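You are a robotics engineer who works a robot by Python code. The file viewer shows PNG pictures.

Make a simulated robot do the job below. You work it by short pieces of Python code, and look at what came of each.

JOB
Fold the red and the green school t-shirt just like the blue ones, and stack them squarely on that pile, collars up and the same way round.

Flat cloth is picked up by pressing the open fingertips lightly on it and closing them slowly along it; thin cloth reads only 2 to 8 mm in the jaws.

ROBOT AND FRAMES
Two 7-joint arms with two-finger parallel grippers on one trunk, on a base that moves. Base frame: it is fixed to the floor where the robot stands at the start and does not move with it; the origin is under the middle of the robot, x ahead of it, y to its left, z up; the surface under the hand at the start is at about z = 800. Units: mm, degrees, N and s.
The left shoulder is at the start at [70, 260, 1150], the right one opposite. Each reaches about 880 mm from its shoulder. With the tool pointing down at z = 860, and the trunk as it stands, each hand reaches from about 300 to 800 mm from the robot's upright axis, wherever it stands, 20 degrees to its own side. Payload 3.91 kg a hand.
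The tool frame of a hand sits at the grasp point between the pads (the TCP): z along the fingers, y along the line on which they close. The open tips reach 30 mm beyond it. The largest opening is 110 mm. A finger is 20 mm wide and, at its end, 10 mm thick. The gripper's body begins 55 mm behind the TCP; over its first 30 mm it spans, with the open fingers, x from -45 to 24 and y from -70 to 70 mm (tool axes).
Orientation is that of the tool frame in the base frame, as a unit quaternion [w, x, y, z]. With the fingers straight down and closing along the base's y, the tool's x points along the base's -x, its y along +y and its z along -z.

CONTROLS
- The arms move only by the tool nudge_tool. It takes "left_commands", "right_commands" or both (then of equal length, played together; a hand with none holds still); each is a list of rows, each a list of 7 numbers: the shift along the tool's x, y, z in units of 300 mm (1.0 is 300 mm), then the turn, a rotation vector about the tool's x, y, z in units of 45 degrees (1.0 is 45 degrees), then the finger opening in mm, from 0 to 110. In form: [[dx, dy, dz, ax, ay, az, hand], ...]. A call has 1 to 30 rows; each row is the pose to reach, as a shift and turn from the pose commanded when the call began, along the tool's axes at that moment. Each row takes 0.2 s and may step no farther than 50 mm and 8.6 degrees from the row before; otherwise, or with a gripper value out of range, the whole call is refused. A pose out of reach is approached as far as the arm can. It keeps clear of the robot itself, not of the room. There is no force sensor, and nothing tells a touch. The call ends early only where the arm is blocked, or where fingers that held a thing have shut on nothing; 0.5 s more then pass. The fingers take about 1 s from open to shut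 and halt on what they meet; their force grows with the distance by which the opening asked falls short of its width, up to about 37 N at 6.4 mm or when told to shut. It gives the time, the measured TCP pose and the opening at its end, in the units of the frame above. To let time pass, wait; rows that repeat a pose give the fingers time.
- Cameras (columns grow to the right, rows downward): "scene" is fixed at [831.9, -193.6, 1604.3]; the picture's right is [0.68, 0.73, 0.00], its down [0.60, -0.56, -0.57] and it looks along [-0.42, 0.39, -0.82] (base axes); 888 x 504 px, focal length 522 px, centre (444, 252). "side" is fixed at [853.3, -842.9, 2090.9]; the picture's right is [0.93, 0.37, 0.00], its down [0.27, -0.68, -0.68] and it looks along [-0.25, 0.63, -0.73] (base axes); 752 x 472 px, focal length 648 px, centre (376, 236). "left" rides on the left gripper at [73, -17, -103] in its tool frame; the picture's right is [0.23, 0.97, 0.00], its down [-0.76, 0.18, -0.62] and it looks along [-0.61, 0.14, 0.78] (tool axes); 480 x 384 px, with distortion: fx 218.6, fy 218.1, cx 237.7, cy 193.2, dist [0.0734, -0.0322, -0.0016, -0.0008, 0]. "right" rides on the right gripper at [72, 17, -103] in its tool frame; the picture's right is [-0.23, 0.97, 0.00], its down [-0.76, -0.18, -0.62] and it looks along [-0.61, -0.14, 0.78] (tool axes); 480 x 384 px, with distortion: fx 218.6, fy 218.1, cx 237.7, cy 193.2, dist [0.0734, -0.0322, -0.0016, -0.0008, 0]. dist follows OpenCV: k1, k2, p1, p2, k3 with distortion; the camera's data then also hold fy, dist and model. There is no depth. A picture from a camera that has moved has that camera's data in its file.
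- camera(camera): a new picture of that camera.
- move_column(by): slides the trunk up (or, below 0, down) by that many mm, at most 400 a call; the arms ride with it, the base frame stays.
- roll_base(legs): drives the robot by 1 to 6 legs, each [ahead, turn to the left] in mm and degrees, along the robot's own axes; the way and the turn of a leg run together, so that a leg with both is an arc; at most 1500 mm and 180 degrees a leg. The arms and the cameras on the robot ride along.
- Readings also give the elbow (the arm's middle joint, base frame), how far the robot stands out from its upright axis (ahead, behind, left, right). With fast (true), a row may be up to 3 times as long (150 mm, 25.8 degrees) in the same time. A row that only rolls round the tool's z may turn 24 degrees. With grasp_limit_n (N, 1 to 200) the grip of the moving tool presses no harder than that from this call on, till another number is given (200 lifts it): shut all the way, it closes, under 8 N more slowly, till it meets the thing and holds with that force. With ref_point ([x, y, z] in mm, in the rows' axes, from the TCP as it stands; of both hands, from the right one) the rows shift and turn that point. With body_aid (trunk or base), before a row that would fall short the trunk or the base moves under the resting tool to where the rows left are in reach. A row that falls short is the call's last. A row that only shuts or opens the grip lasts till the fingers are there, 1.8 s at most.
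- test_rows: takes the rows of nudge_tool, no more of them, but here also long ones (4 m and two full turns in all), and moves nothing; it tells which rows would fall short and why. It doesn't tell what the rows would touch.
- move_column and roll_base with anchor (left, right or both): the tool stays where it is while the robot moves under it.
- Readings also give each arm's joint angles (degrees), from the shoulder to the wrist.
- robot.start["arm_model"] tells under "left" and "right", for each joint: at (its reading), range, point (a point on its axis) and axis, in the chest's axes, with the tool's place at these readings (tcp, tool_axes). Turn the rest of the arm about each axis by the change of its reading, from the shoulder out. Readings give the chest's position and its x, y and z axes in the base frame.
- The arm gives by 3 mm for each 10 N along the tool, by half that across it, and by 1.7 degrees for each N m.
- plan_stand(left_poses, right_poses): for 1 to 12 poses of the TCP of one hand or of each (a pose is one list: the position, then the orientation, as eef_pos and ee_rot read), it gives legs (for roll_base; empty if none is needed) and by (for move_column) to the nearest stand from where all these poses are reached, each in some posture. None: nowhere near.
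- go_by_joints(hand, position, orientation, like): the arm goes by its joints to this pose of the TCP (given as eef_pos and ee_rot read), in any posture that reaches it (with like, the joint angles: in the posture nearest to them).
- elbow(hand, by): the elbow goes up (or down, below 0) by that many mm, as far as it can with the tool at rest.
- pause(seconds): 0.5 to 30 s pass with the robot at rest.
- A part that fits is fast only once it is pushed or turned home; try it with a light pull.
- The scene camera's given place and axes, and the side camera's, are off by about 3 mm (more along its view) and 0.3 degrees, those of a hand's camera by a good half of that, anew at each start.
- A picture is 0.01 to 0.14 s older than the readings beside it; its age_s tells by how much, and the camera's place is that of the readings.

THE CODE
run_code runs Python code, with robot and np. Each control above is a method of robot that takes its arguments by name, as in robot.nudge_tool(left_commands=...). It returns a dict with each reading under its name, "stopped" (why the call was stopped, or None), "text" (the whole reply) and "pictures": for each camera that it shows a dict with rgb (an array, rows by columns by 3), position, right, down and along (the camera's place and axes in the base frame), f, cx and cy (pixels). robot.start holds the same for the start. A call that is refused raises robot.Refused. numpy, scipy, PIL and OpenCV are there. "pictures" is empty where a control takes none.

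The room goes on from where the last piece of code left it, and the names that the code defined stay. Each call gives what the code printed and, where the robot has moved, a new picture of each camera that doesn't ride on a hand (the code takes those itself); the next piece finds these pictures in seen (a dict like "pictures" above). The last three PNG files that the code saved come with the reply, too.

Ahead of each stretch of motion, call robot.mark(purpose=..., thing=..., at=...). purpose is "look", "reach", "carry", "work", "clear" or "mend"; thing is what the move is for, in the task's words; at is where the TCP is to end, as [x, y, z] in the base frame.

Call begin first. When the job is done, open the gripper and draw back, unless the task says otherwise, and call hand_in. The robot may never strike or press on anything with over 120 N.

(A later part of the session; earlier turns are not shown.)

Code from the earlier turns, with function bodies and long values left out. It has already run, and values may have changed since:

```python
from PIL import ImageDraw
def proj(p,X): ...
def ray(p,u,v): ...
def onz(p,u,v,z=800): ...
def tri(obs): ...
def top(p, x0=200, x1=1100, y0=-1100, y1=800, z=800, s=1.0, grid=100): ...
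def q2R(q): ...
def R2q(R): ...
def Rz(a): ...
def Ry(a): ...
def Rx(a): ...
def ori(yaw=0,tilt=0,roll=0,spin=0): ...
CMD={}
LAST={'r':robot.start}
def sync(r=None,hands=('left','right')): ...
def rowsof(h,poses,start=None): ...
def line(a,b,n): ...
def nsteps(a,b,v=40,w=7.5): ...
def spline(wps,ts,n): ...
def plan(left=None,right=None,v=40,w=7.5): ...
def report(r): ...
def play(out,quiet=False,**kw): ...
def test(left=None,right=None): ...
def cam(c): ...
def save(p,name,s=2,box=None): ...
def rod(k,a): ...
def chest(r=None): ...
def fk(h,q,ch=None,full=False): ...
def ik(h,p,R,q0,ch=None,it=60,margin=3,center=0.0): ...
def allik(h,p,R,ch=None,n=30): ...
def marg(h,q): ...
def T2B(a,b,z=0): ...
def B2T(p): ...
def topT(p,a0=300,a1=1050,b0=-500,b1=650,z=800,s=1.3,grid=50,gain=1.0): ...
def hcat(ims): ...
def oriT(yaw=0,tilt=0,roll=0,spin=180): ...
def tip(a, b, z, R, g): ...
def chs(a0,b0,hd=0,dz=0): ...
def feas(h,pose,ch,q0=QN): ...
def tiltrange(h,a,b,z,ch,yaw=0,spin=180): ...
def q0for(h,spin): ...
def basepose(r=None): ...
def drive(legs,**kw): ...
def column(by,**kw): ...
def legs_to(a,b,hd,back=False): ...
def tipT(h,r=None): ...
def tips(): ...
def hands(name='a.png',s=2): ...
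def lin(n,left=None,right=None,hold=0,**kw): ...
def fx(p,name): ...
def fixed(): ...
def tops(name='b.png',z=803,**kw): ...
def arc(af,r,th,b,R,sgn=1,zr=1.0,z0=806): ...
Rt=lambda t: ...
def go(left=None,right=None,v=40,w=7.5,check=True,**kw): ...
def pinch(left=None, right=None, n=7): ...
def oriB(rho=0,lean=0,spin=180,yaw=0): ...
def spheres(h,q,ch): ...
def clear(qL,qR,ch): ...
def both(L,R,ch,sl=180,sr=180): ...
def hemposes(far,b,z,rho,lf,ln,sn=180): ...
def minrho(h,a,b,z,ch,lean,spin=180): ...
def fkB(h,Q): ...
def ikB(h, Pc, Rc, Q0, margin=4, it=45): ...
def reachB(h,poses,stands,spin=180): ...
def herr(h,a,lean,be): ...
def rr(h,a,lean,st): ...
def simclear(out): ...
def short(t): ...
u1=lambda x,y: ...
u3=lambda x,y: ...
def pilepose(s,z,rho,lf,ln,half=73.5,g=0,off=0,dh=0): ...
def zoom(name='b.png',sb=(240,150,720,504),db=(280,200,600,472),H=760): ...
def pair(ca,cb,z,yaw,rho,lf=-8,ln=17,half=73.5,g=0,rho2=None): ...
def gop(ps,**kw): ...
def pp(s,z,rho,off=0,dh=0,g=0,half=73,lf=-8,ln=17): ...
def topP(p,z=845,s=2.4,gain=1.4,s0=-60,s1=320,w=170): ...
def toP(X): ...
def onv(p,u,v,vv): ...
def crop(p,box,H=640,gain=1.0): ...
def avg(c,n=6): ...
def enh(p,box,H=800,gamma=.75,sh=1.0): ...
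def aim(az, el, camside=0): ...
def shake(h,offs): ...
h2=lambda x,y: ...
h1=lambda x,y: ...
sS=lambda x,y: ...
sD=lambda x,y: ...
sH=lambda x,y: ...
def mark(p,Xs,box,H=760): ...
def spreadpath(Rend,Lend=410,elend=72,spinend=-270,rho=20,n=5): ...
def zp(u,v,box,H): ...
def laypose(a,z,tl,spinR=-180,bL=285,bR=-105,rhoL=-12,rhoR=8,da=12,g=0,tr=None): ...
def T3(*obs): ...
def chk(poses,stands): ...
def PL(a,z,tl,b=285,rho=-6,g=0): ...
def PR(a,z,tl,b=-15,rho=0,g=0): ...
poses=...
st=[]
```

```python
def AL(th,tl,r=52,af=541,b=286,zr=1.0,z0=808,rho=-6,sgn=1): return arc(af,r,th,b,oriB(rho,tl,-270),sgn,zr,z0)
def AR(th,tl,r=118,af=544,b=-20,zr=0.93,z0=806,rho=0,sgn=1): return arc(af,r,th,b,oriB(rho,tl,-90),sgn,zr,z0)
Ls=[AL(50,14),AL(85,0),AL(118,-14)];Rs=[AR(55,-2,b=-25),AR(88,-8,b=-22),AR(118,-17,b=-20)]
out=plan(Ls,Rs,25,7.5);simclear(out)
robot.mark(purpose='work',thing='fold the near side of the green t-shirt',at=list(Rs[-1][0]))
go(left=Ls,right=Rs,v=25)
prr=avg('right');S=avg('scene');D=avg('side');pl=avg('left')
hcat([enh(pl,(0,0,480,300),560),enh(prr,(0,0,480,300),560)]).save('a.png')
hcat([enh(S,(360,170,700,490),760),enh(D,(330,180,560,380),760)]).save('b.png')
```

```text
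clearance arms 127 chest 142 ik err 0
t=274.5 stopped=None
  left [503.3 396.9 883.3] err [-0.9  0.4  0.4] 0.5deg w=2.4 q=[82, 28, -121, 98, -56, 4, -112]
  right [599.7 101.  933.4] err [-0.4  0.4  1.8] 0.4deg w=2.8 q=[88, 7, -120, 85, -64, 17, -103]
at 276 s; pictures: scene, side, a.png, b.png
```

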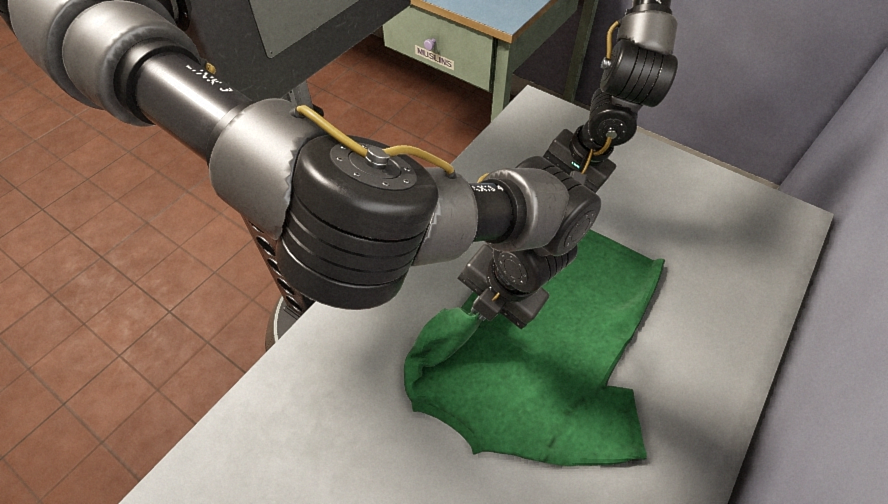

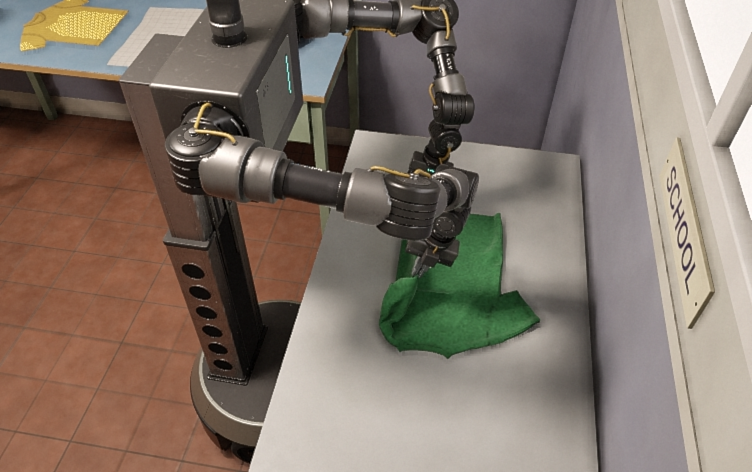

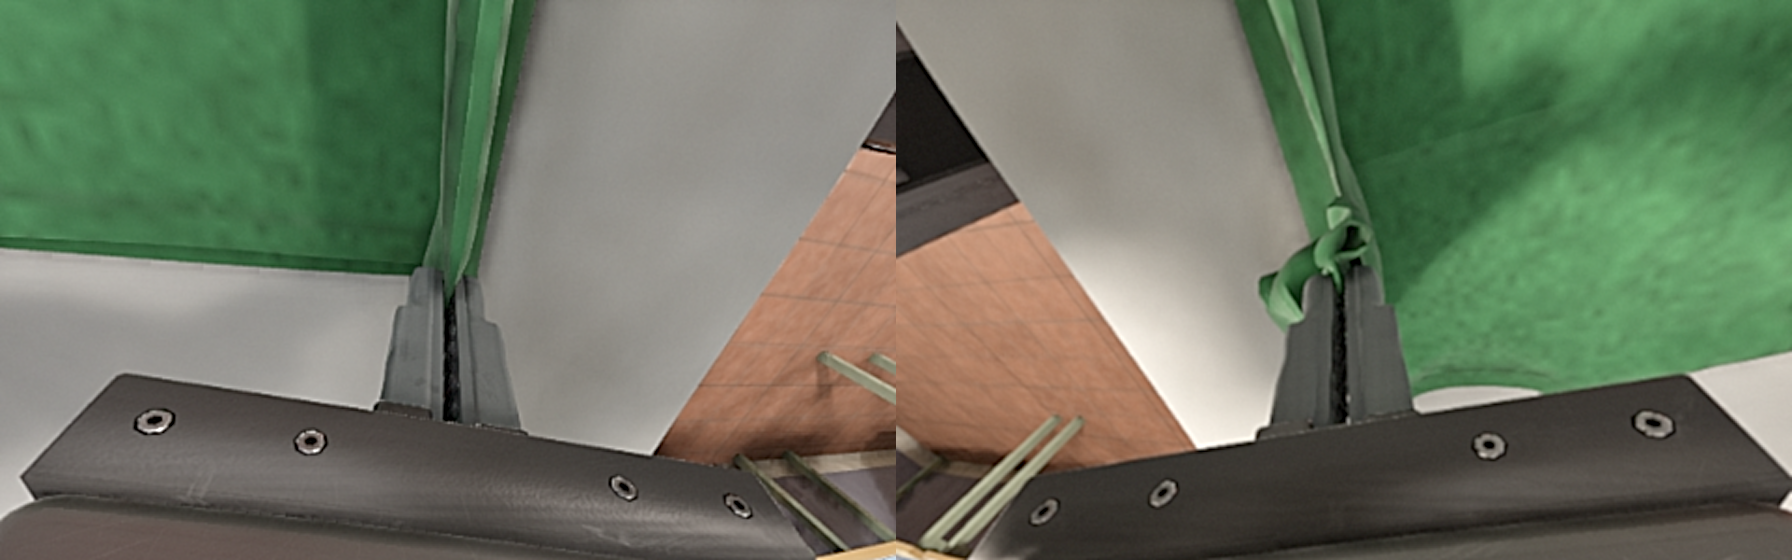

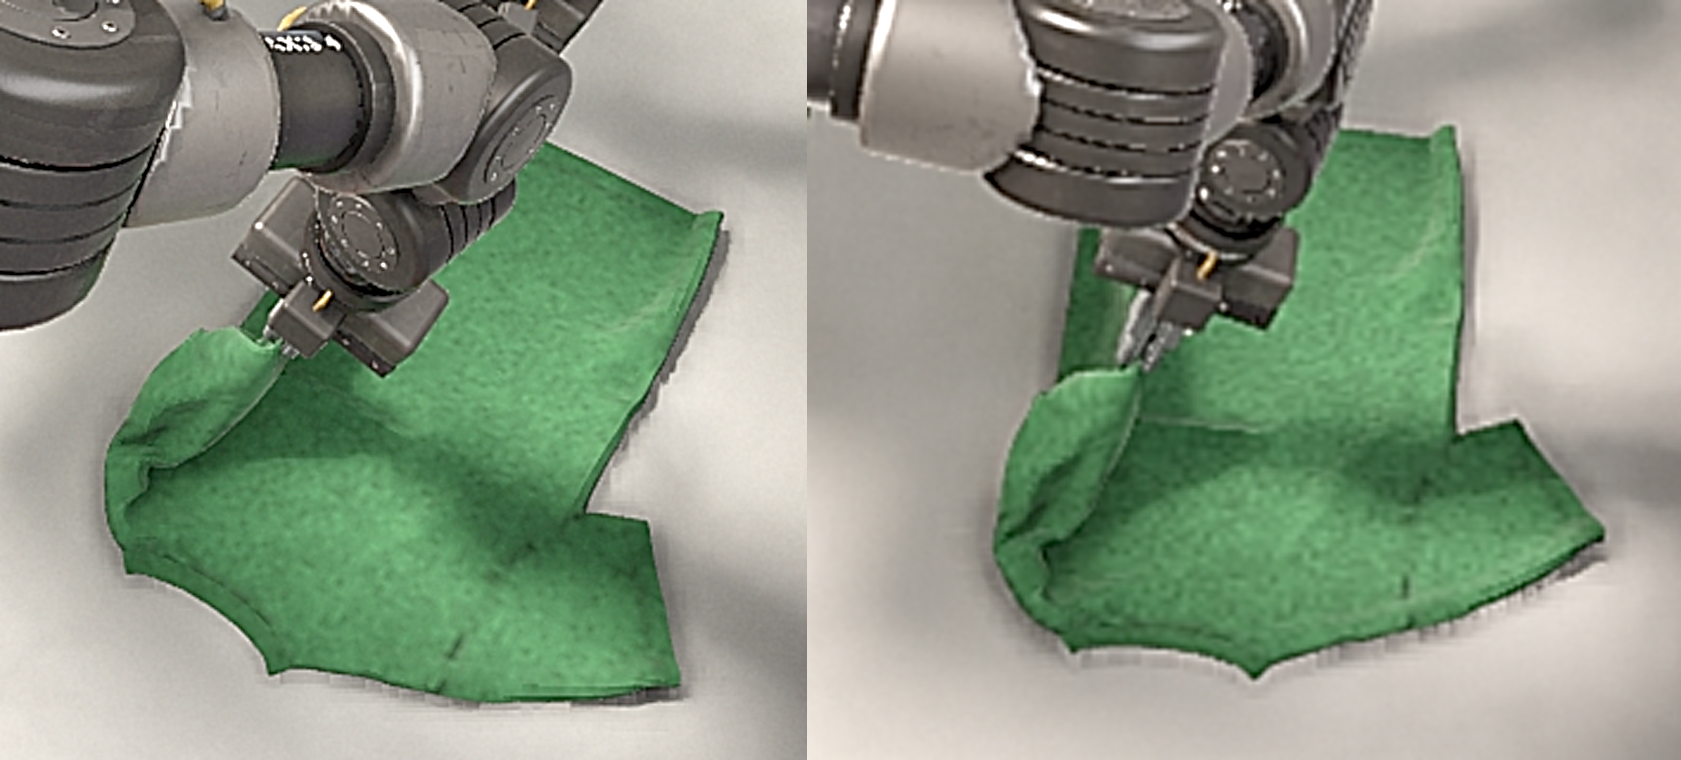

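```python
robot.mark(purpose='work',thing='fold the near side of the green t-shirt',at=list(PR(662,826,-30)[0]))
drive([[96,5.5]],anchor='both')
print(tips())
Ls=[PL(583,838,-24,b=286),PL(591,823,-30,b=286)];Rs=[PR(642,865,-25,b=-20),PR(662,828,-30,b=-20)]
go(left=Ls,right=Rs,v=25)
prr=avg('right');S=avg('scene');D=avg('side');pl=avg('left')
hcat([enh(pl,(0,0,480,300),560),enh(prr,(0,0,480,300),560)]).save('a.png')
hcat([topT(D,430,930,-230,380,z=808,s=1.5,gain=1.25),topT(S,430,930,-230,380,z=808,s=1.5,gain=1.25)]).save('b.png')
```

```text
t=278.6 stopped=None
  left [499.7 396.4 883.3] err [0. 0. 0.] 0.0deg w=2.4 q=[80, 25, -122, 112, -56, -6, -103]
  right [596.6 101.3 933. ] err [0. 0. 0.] 0.0deg w=2.8 q=[86, 18, -118, 112, -62, 2, -83]
  base [236.6  78.5   5.3] [214.6, 125.6, 1337.6]
  tips [[560.9, 286.7, 854.4], [596.1, -18.6, 904.3]]
None
t=280.8 stopped=None
  left [537.3 403.  848.6] err [ 0.3  0.2 -0.2] 0.2deg w=2.4 q=[77, 16, -124, 84, -60, 20, -119]
  right [667.4 114.7 854.1] err [-0.2  0.5  0.1] 0.2deg w=2.8 q=[78, 9, -125, 73, -61, 27, -110]
at 281 s; pictures: scene, side, a.png, b.png
```

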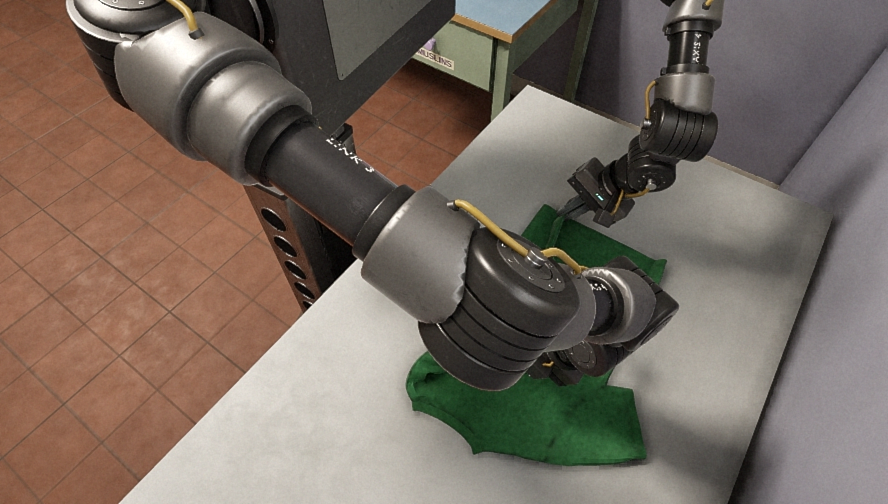

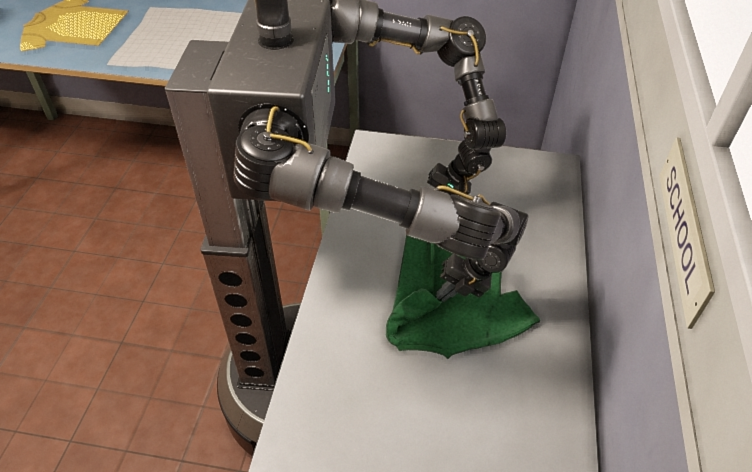

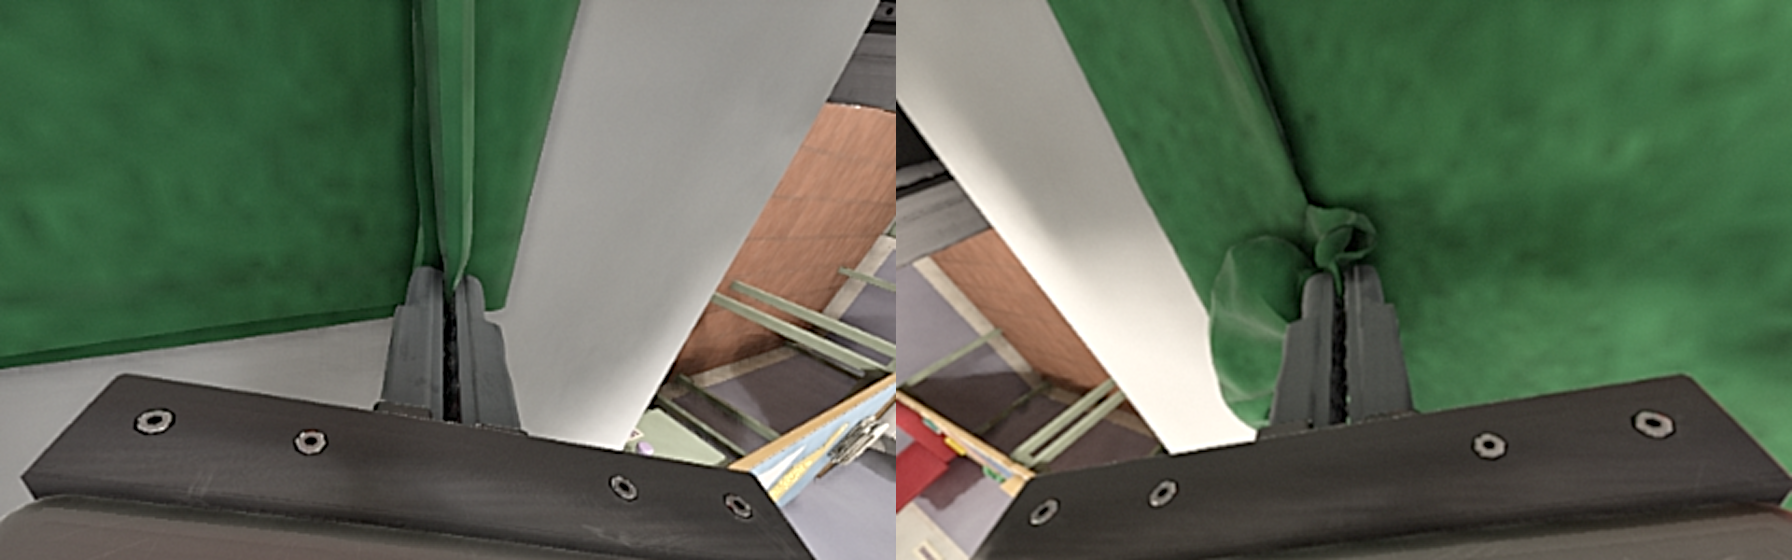

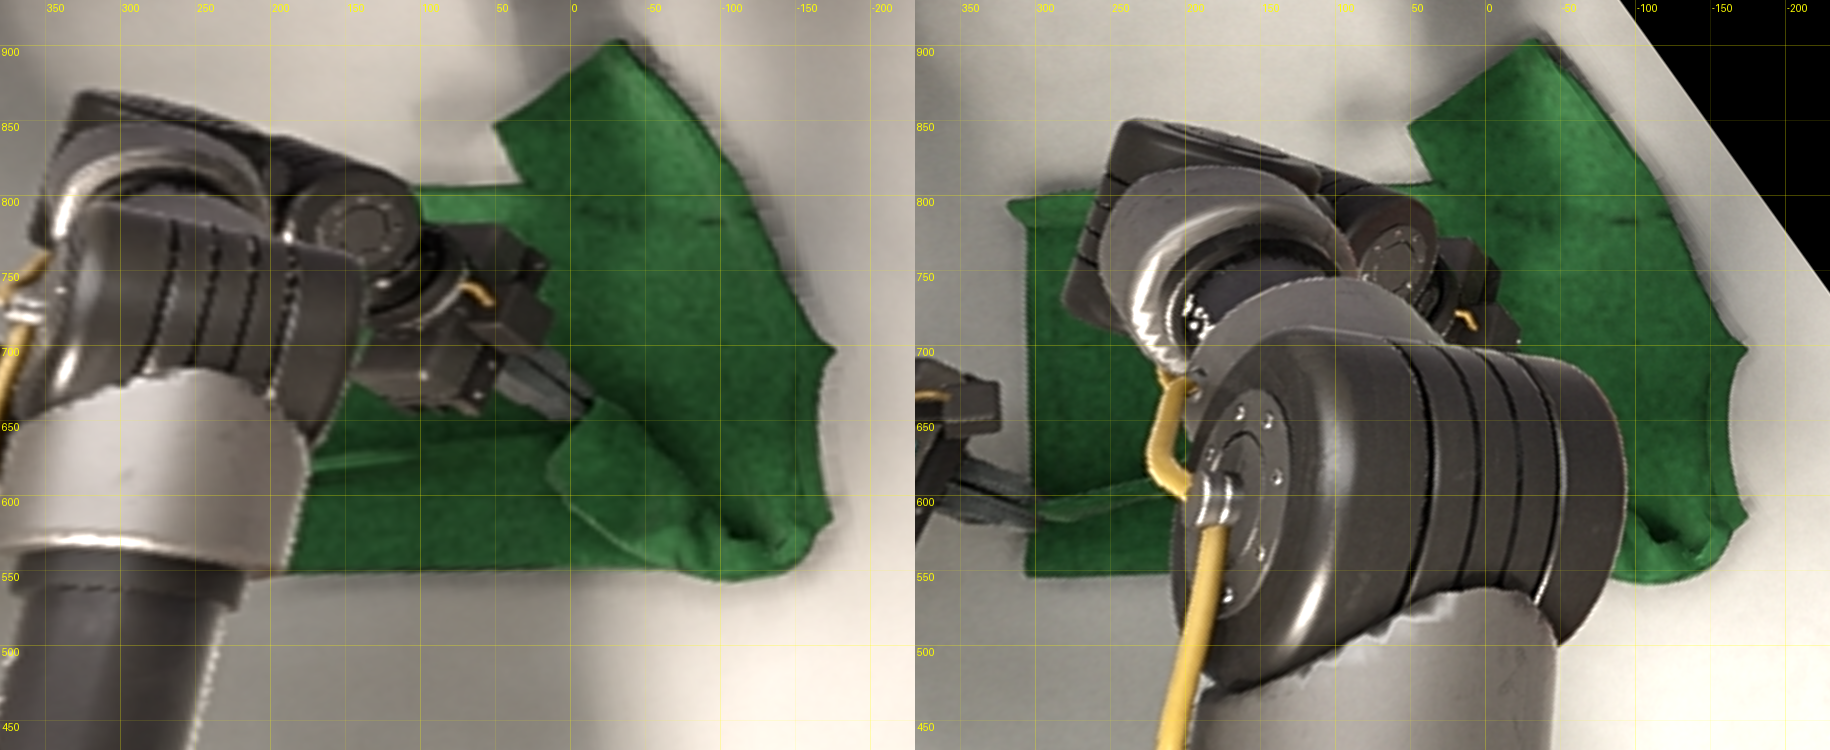

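```python
robot.mark(purpose='clear',thing='near side of the green t-shirt',at=list(PR(700,930,-10,b=10)[0]))
lin(1,left=PL(584,821,-30,b=286),right=PR(655,826,-30,b=-20))
lin(2,left=PL(585,825,-30,b=286,g=28),right=PR(656,830,-30,b=-20,g=28),hold=1)
Ls=[PL(612,828,-30,b=286,g=28),PL(660,860,-22,b=290,g=30),PL(740,900,-8,b=295,g=34)]
Rs=[PR(682,836,-30,b=-20,g=28),PR(700,880,-22,b=-15,g=30),PR(690,930,-10,b=-10,g=30)]
go(left=Ls,right=Rs,v=30)
prr=avg('right');S=avg('scene');D=avg('side');pl=avg('left')
hcat([enh(pl,(0,0,480,300),560),enh(prr,(0,0,480,300),560)]).save('a.png')
hcat([topT(D,430,930,-230,380,z=808,s=1.5,gain=1.25),topT(S,430,930,-230,380,z=808,s=1.5,gain=1.25)]).save('b.png')
```

```text
t=281.6 stopped=None
  left [530.7 401.3 847.4] err [ 0.6 -0.1  0.6] 0.2deg w=2.4 q=[77, 17, -124, 86, -60, 19, -118]
  right [661.  113.7 851.7] err [ 0.3  0.9 -0.3] 0.2deg w=2.8 q=[78, 9, -125, 74, -61, 26, -109]
t=282.5 stopped=None
  left [531.  401.4 850.5] err [-0.1 -0.2 -0.3] 0.2deg w=28.3 q=[77, 17, -124, 86, -60, 19, -118]
  right [661.4 113.7 856. ] err [-0.3  0.7  0. ] 0.3deg w=27.6 q=[78, 10, -124, 75, -61, 26, -109]
t=284.2 stopped=None
  left [671.1 439.6 929.9] err [0.5 0.3 0.4] 0.1deg w=32.5 q=[89, 18, -120, 83, -58, 12, -120]
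  right [683.4 129.1 959.1] err [-0.1  1.5 -0.4] 0.3deg w=30.8 q=[91, 16, -117, 101, -64, 6, -91]
at 284 s; pictures: scene, side, a.png, b.png
```

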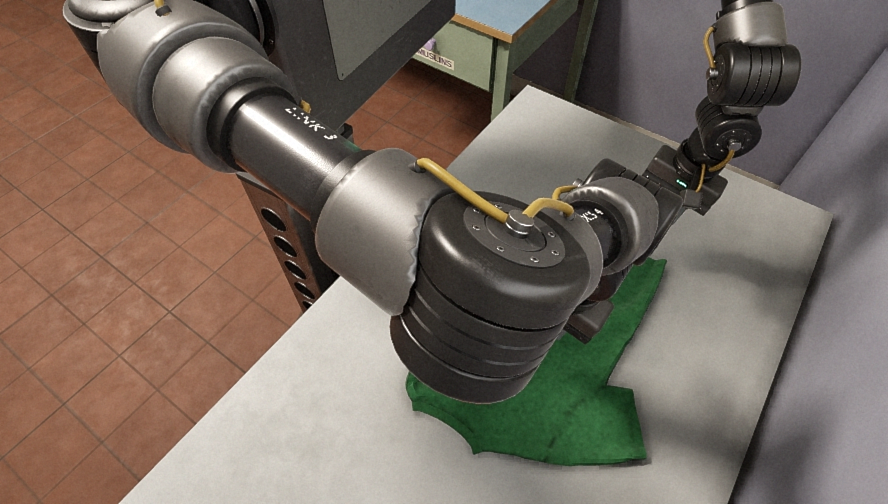

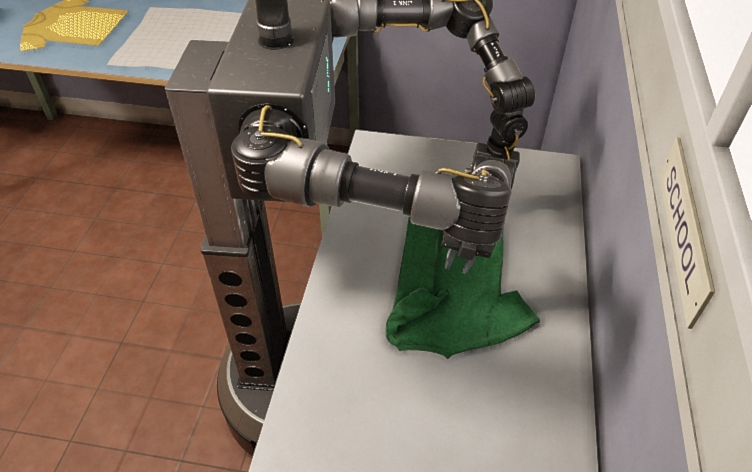

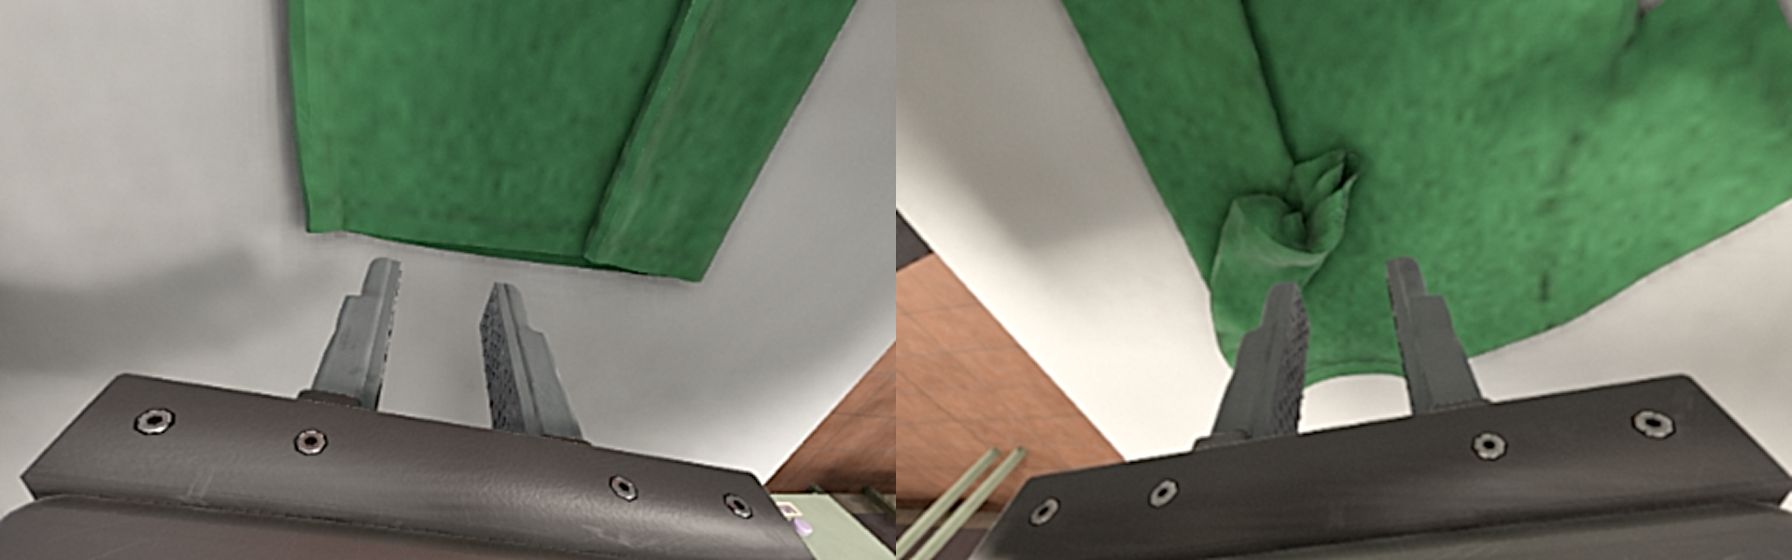

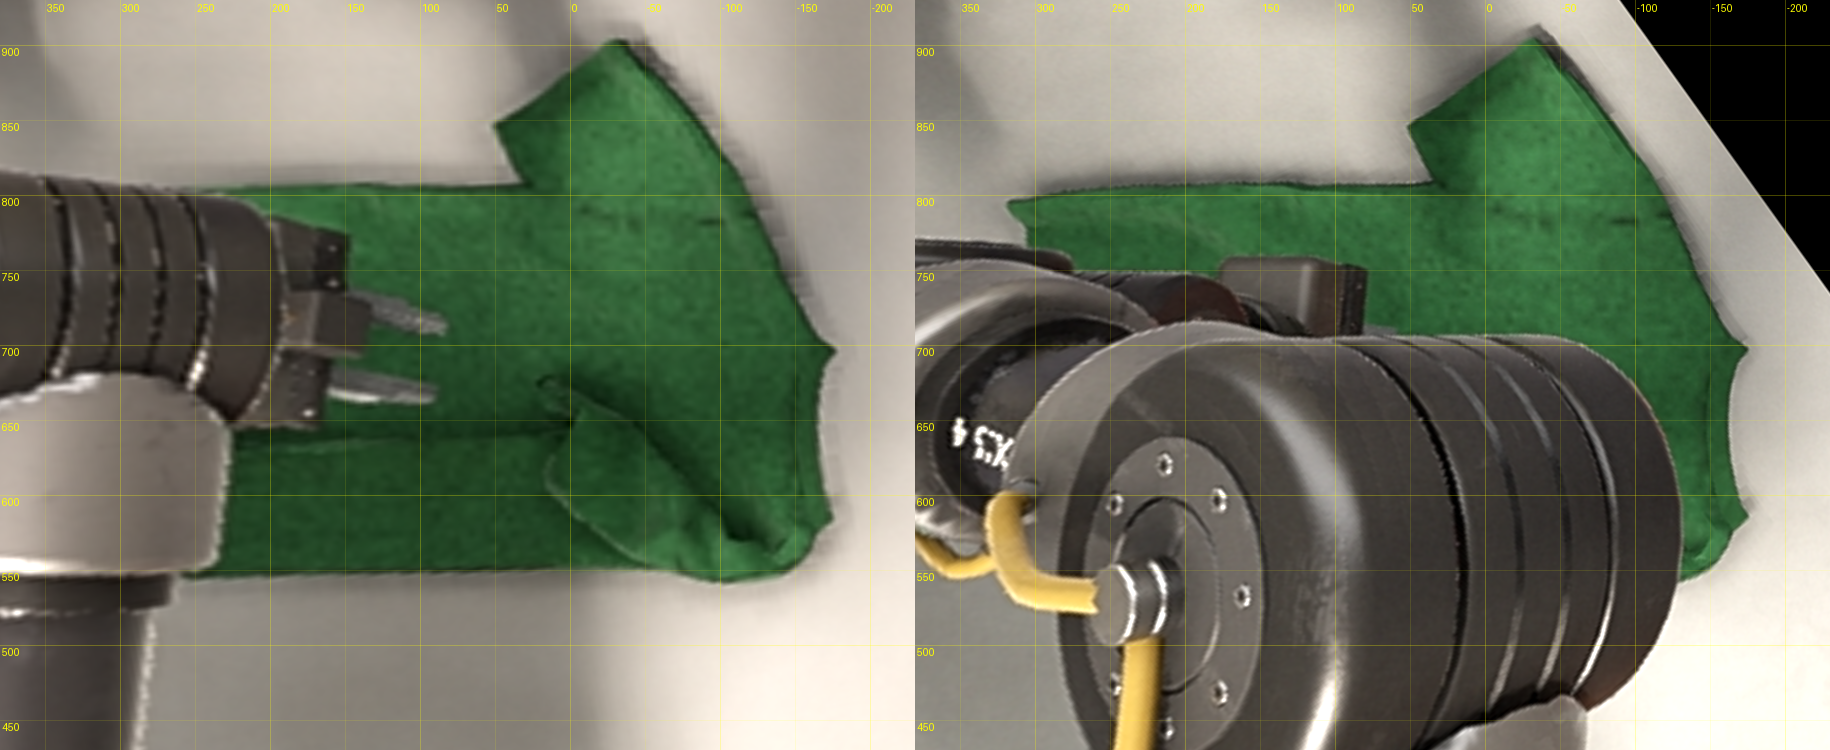

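```python
HR=avg('right',14);D=avg('side',14);HL=avg('left',8)
br=(155,65,275,205);bd=(378,272,468,362)
hcat([enh(HR,br,980,gamma=.65),enh(D,bd,980,gamma=.6)]).save('a.png')
hcat([topT(HL,500,850,130,350,z=808,s=2.6,gain=1.3),topT(HR,500,850,-200,100,z=815,s=2.6,gain=1.3)]).save('b.png')
```

```text
at 284 s; pictures: a.png, b.png
```

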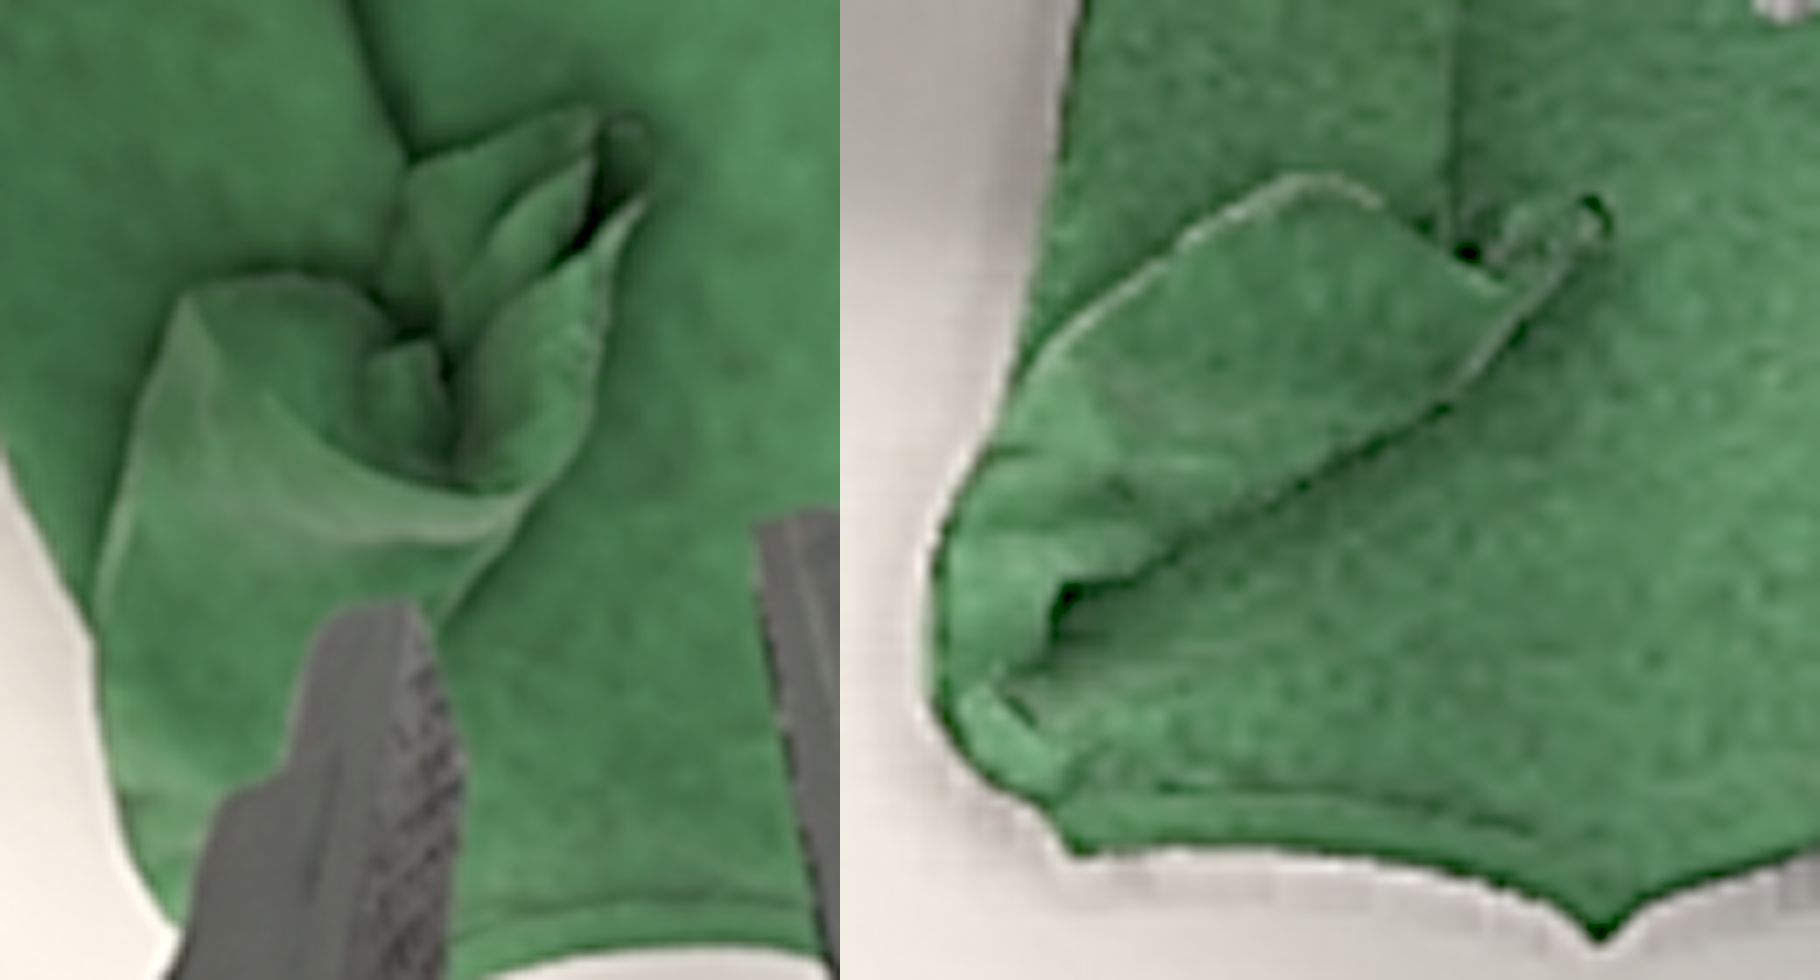

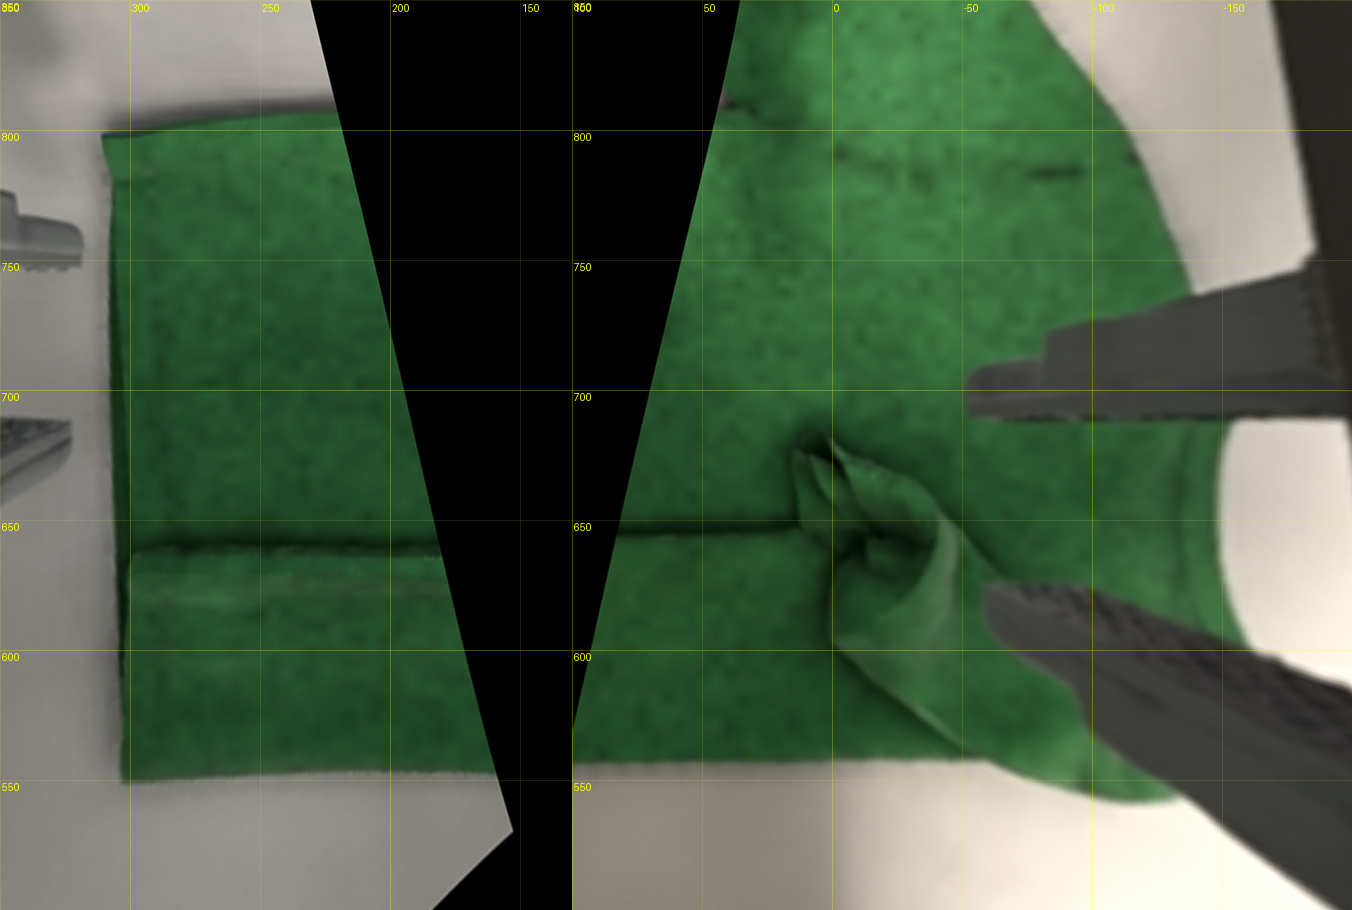

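```python
print('tip',T3((HR,br,980,185,295),(D,bd,980,1305-840,178)))
print('low corner',T3((HR,br,980,620,120),(D,bd,980,1592-840,205)))
# epipolar lines of hand-camera points drawn into the side picture
im=enh(D,bd,980,gamma=.6);d=ImageDraw.Draw(im);k=980/90
for (u,v),c in[((185,295),'red'),((530,500),'yellow'),((400,480),'cyan'),((290,275),'magenta'),((130,440),'orange'),((100,600),'white'),((430,345),'blue')]:
    a,b=zp(u,v,br,980)
    for z in range(805,866,10):
        X=onz(HR,a-.5,b-.5,z);q=proj(D,X);x,y=(q[0]-bd[0])*k,(q[1]-bd[1])*k
        d.ellipse([x-3,y-3,x+3,y+3],fill=c);d.text((x+5,y-5),str(z),fill=c)
im.save('a.png')
```

```text
tip (array([609.2,   2.9, 824.3]), [array([0.2, 0. ]), array([-0.1, -0.1])])
low corner (array([677.4,  13. , 814.9]), [array([-2.9,  0.1]), array([1.1, 0.4])])
at 284 s; pictures: a.png
```

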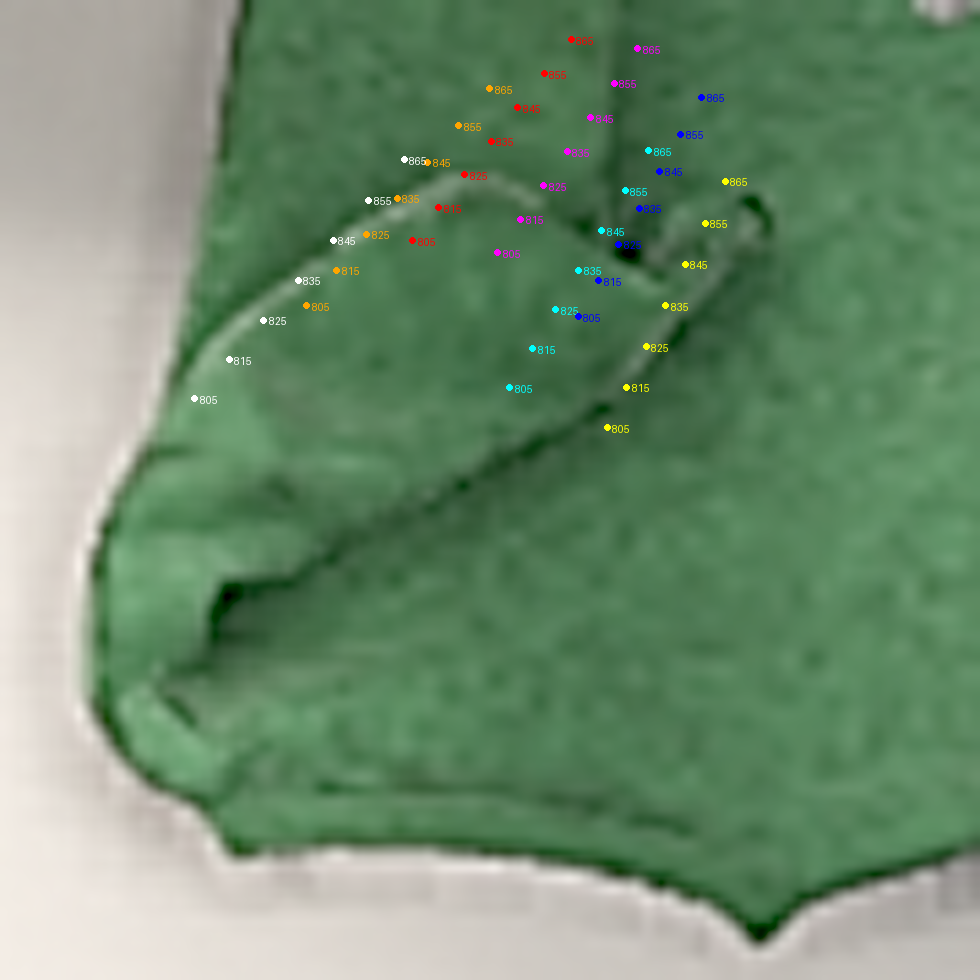

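```python
def oriY(az,tilt,spin=-90): return oriB(0,tilt,spin,yaw=az)   # closing along azimuth az, fingers leaning that way by tilt
Rg=oriY(-50,8)
n=np.array([np.cos(np.radians(-50)),np.sin(np.radians(-50))])
c=np.array([597.6,-6.8])+6*n
W=[tip(c[0]+15,c[1],880,oriY(-38,3),32),tip(c[0]-2,c[1]+2,842,Rg,32),tip(c[0],c[1],819,Rg,32)]
out=plan([CMD['left']]*3,W,30,7.5);simclear(out)
robot.mark(purpose='reach',thing='near sleeve tip of the green t-shirt',at=list(W[-1][0]))
go(right=W,v=28)
H1=avg('right',3)
pinch(right=tip(*(c+6*n),819,Rg,0),n=5)
H2=avg('right',3);D=avg('side')
hcat([enh(H1,(150,60,350,240),560),enh(H2,(150,60,350,240),560),enh(D,(370,252,480,362),560)]).save('d.png')
```

```text
clearance arms 133 chest 134 ik err 0
t=286.4 stopped=None
  left [670.9 439.2 929.5] err [ 0.3 -0.1 -0. ] 0.1deg w=32.5 q=[89, 18, -120, 83, -58, 12, -120]
  right [588.6 110.8 848.2] err [ 0.   0.5 -0.5] 0.4deg w=30.8 q=[75, 6, -124, 110, -70, -29, -19]
t=288.2 stopped=None
  left [670.9 439.2 929.4] err [ 0.3 -0.1 -0.1] 0.1deg w=32.5 q=[89, 18, -120, 83, -58, 12, -120]
  right [593.2 107.5 847.9] err [-0.1  0.9 -0.8] 0.3deg w=2.1 q=[75, 7, -124, 110, -69, -29, -20]
at 288 s; pictures: scene, side, d.png
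```

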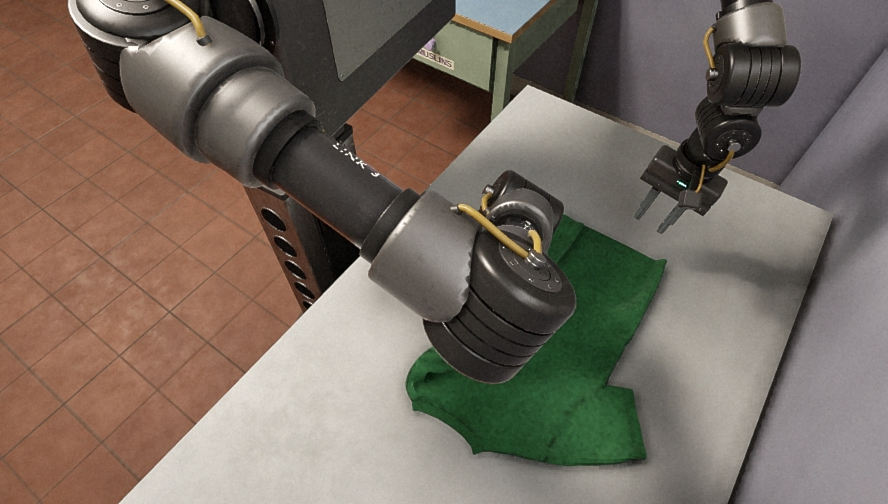

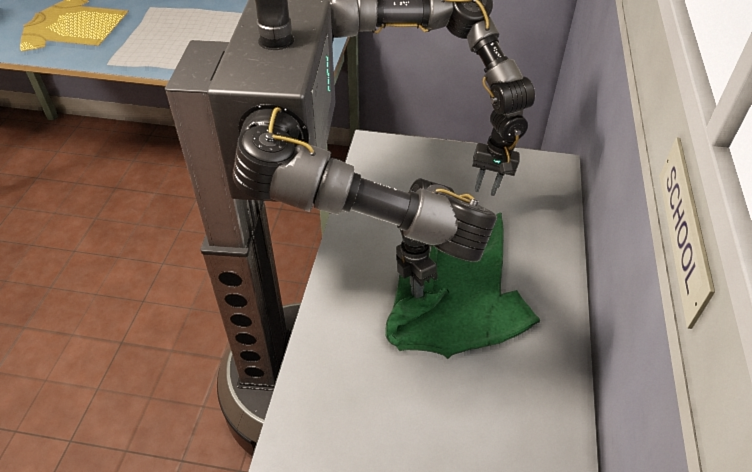

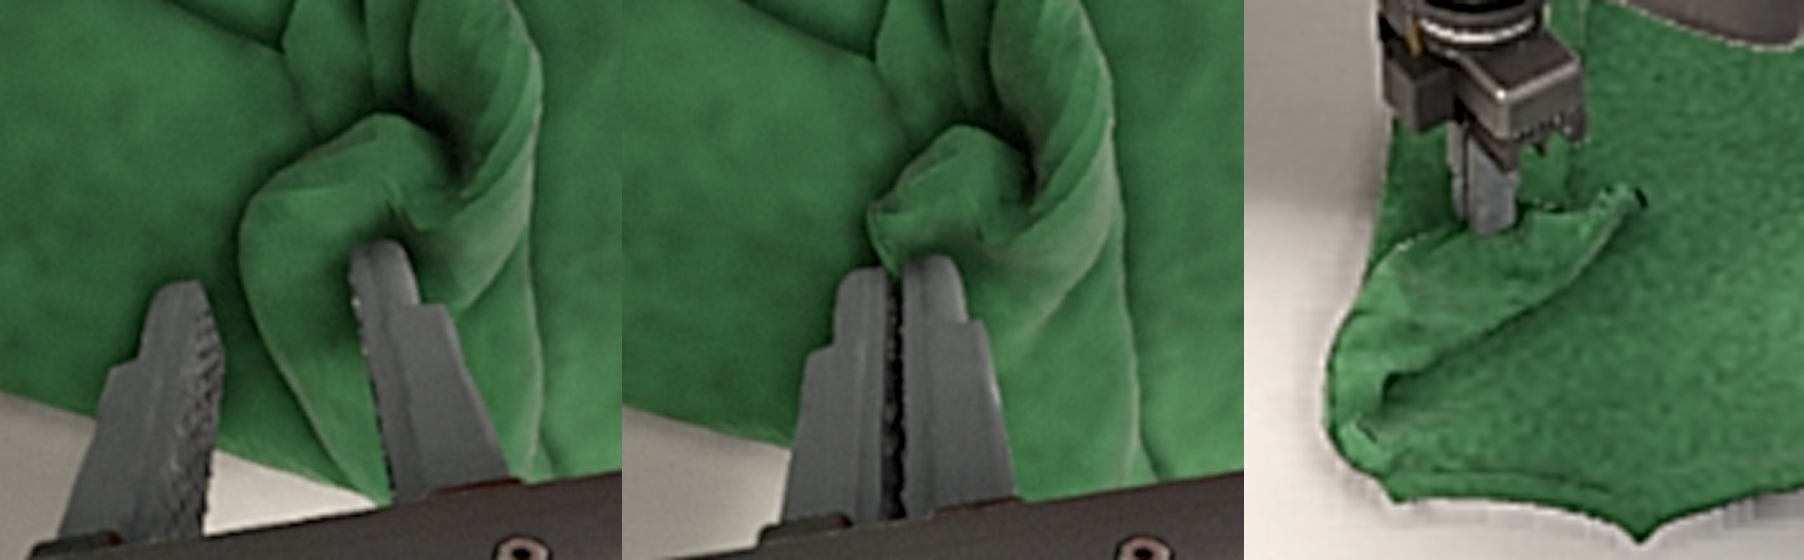

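```python
W=[tip(622,-20,858,oriY(-46,0),0),tip(665,-28,860,oriY(-42,-14),0)]
robot.mark(purpose='work',thing='turn the near sleeve of the green t-shirt over flat',at=list(tip(692,-33,828,oriY(-40,-25),0)[0]))
go(right=W,v=22)
H2=avg('right',6);D=avg('side');S=avg('scene')
hcat([enh(H2,(120,20,380,240),700),enh(D,(370,252,490,372),700)]).save('a.png')
```

```text
t=289.9 stopped=None
  left [670.7 439.3 929.5] err [ 0.1 -0.  -0. ] 0.1deg w=32.5 q=[89, 18, -120, 83, -58, 12, -120]
  right [663.5 101.3 889.2] err [-0.2  1.   0.1] 0.1deg w=2.1 q=[80, 25, -117, 102, -54, -3, -59]
at 290 s; pictures: scene, side, a.png
```

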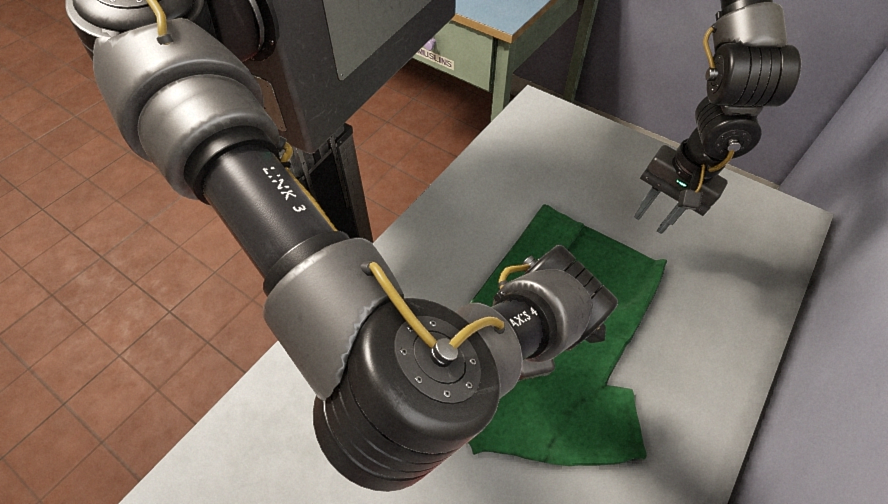

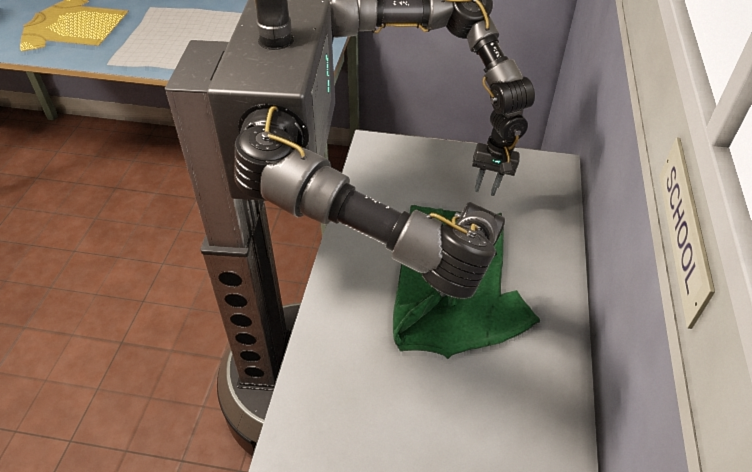

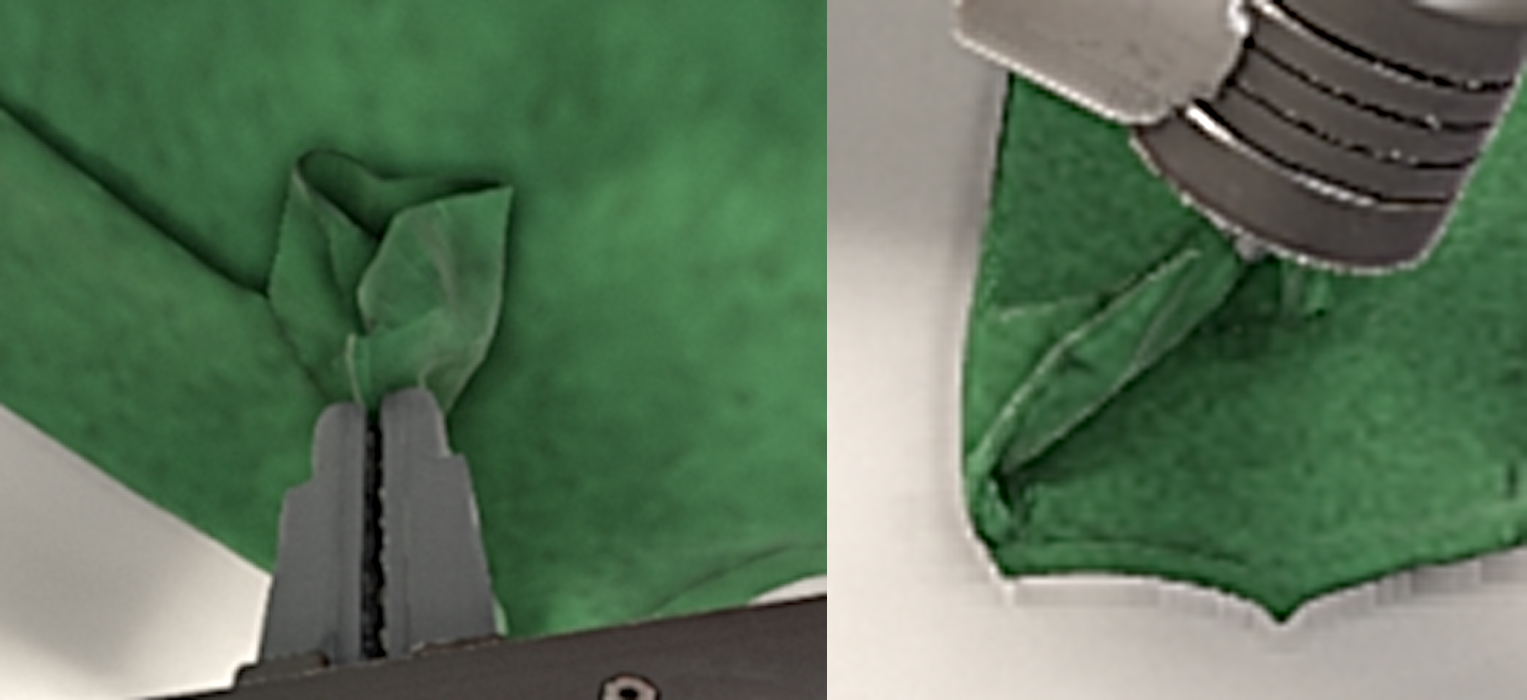

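```python
hcat([topT(D,500,800,-220,100,z=810,s=2.8,gain=1.5),topT(H2,500,800,-220,100,z=815,s=2.8,gain=1.4)]).save('b.png')
b1=(120,20,380,240);b2=(370,252,490,372)
print('mid cuff',T3((H2,b1,700,511,188),(D,b2,700,1328-827,312)))
print(tips())
```

```text
mid cuff (array([702.4, -20.8, 804.9]), [array([-2.6,  2. ]), array([0.7, 0.4])])
  tips [[740.1, 294.9, 900.0], [665.1, -27.0, 860.1]]
None
at 290 s; pictures: b.png
```

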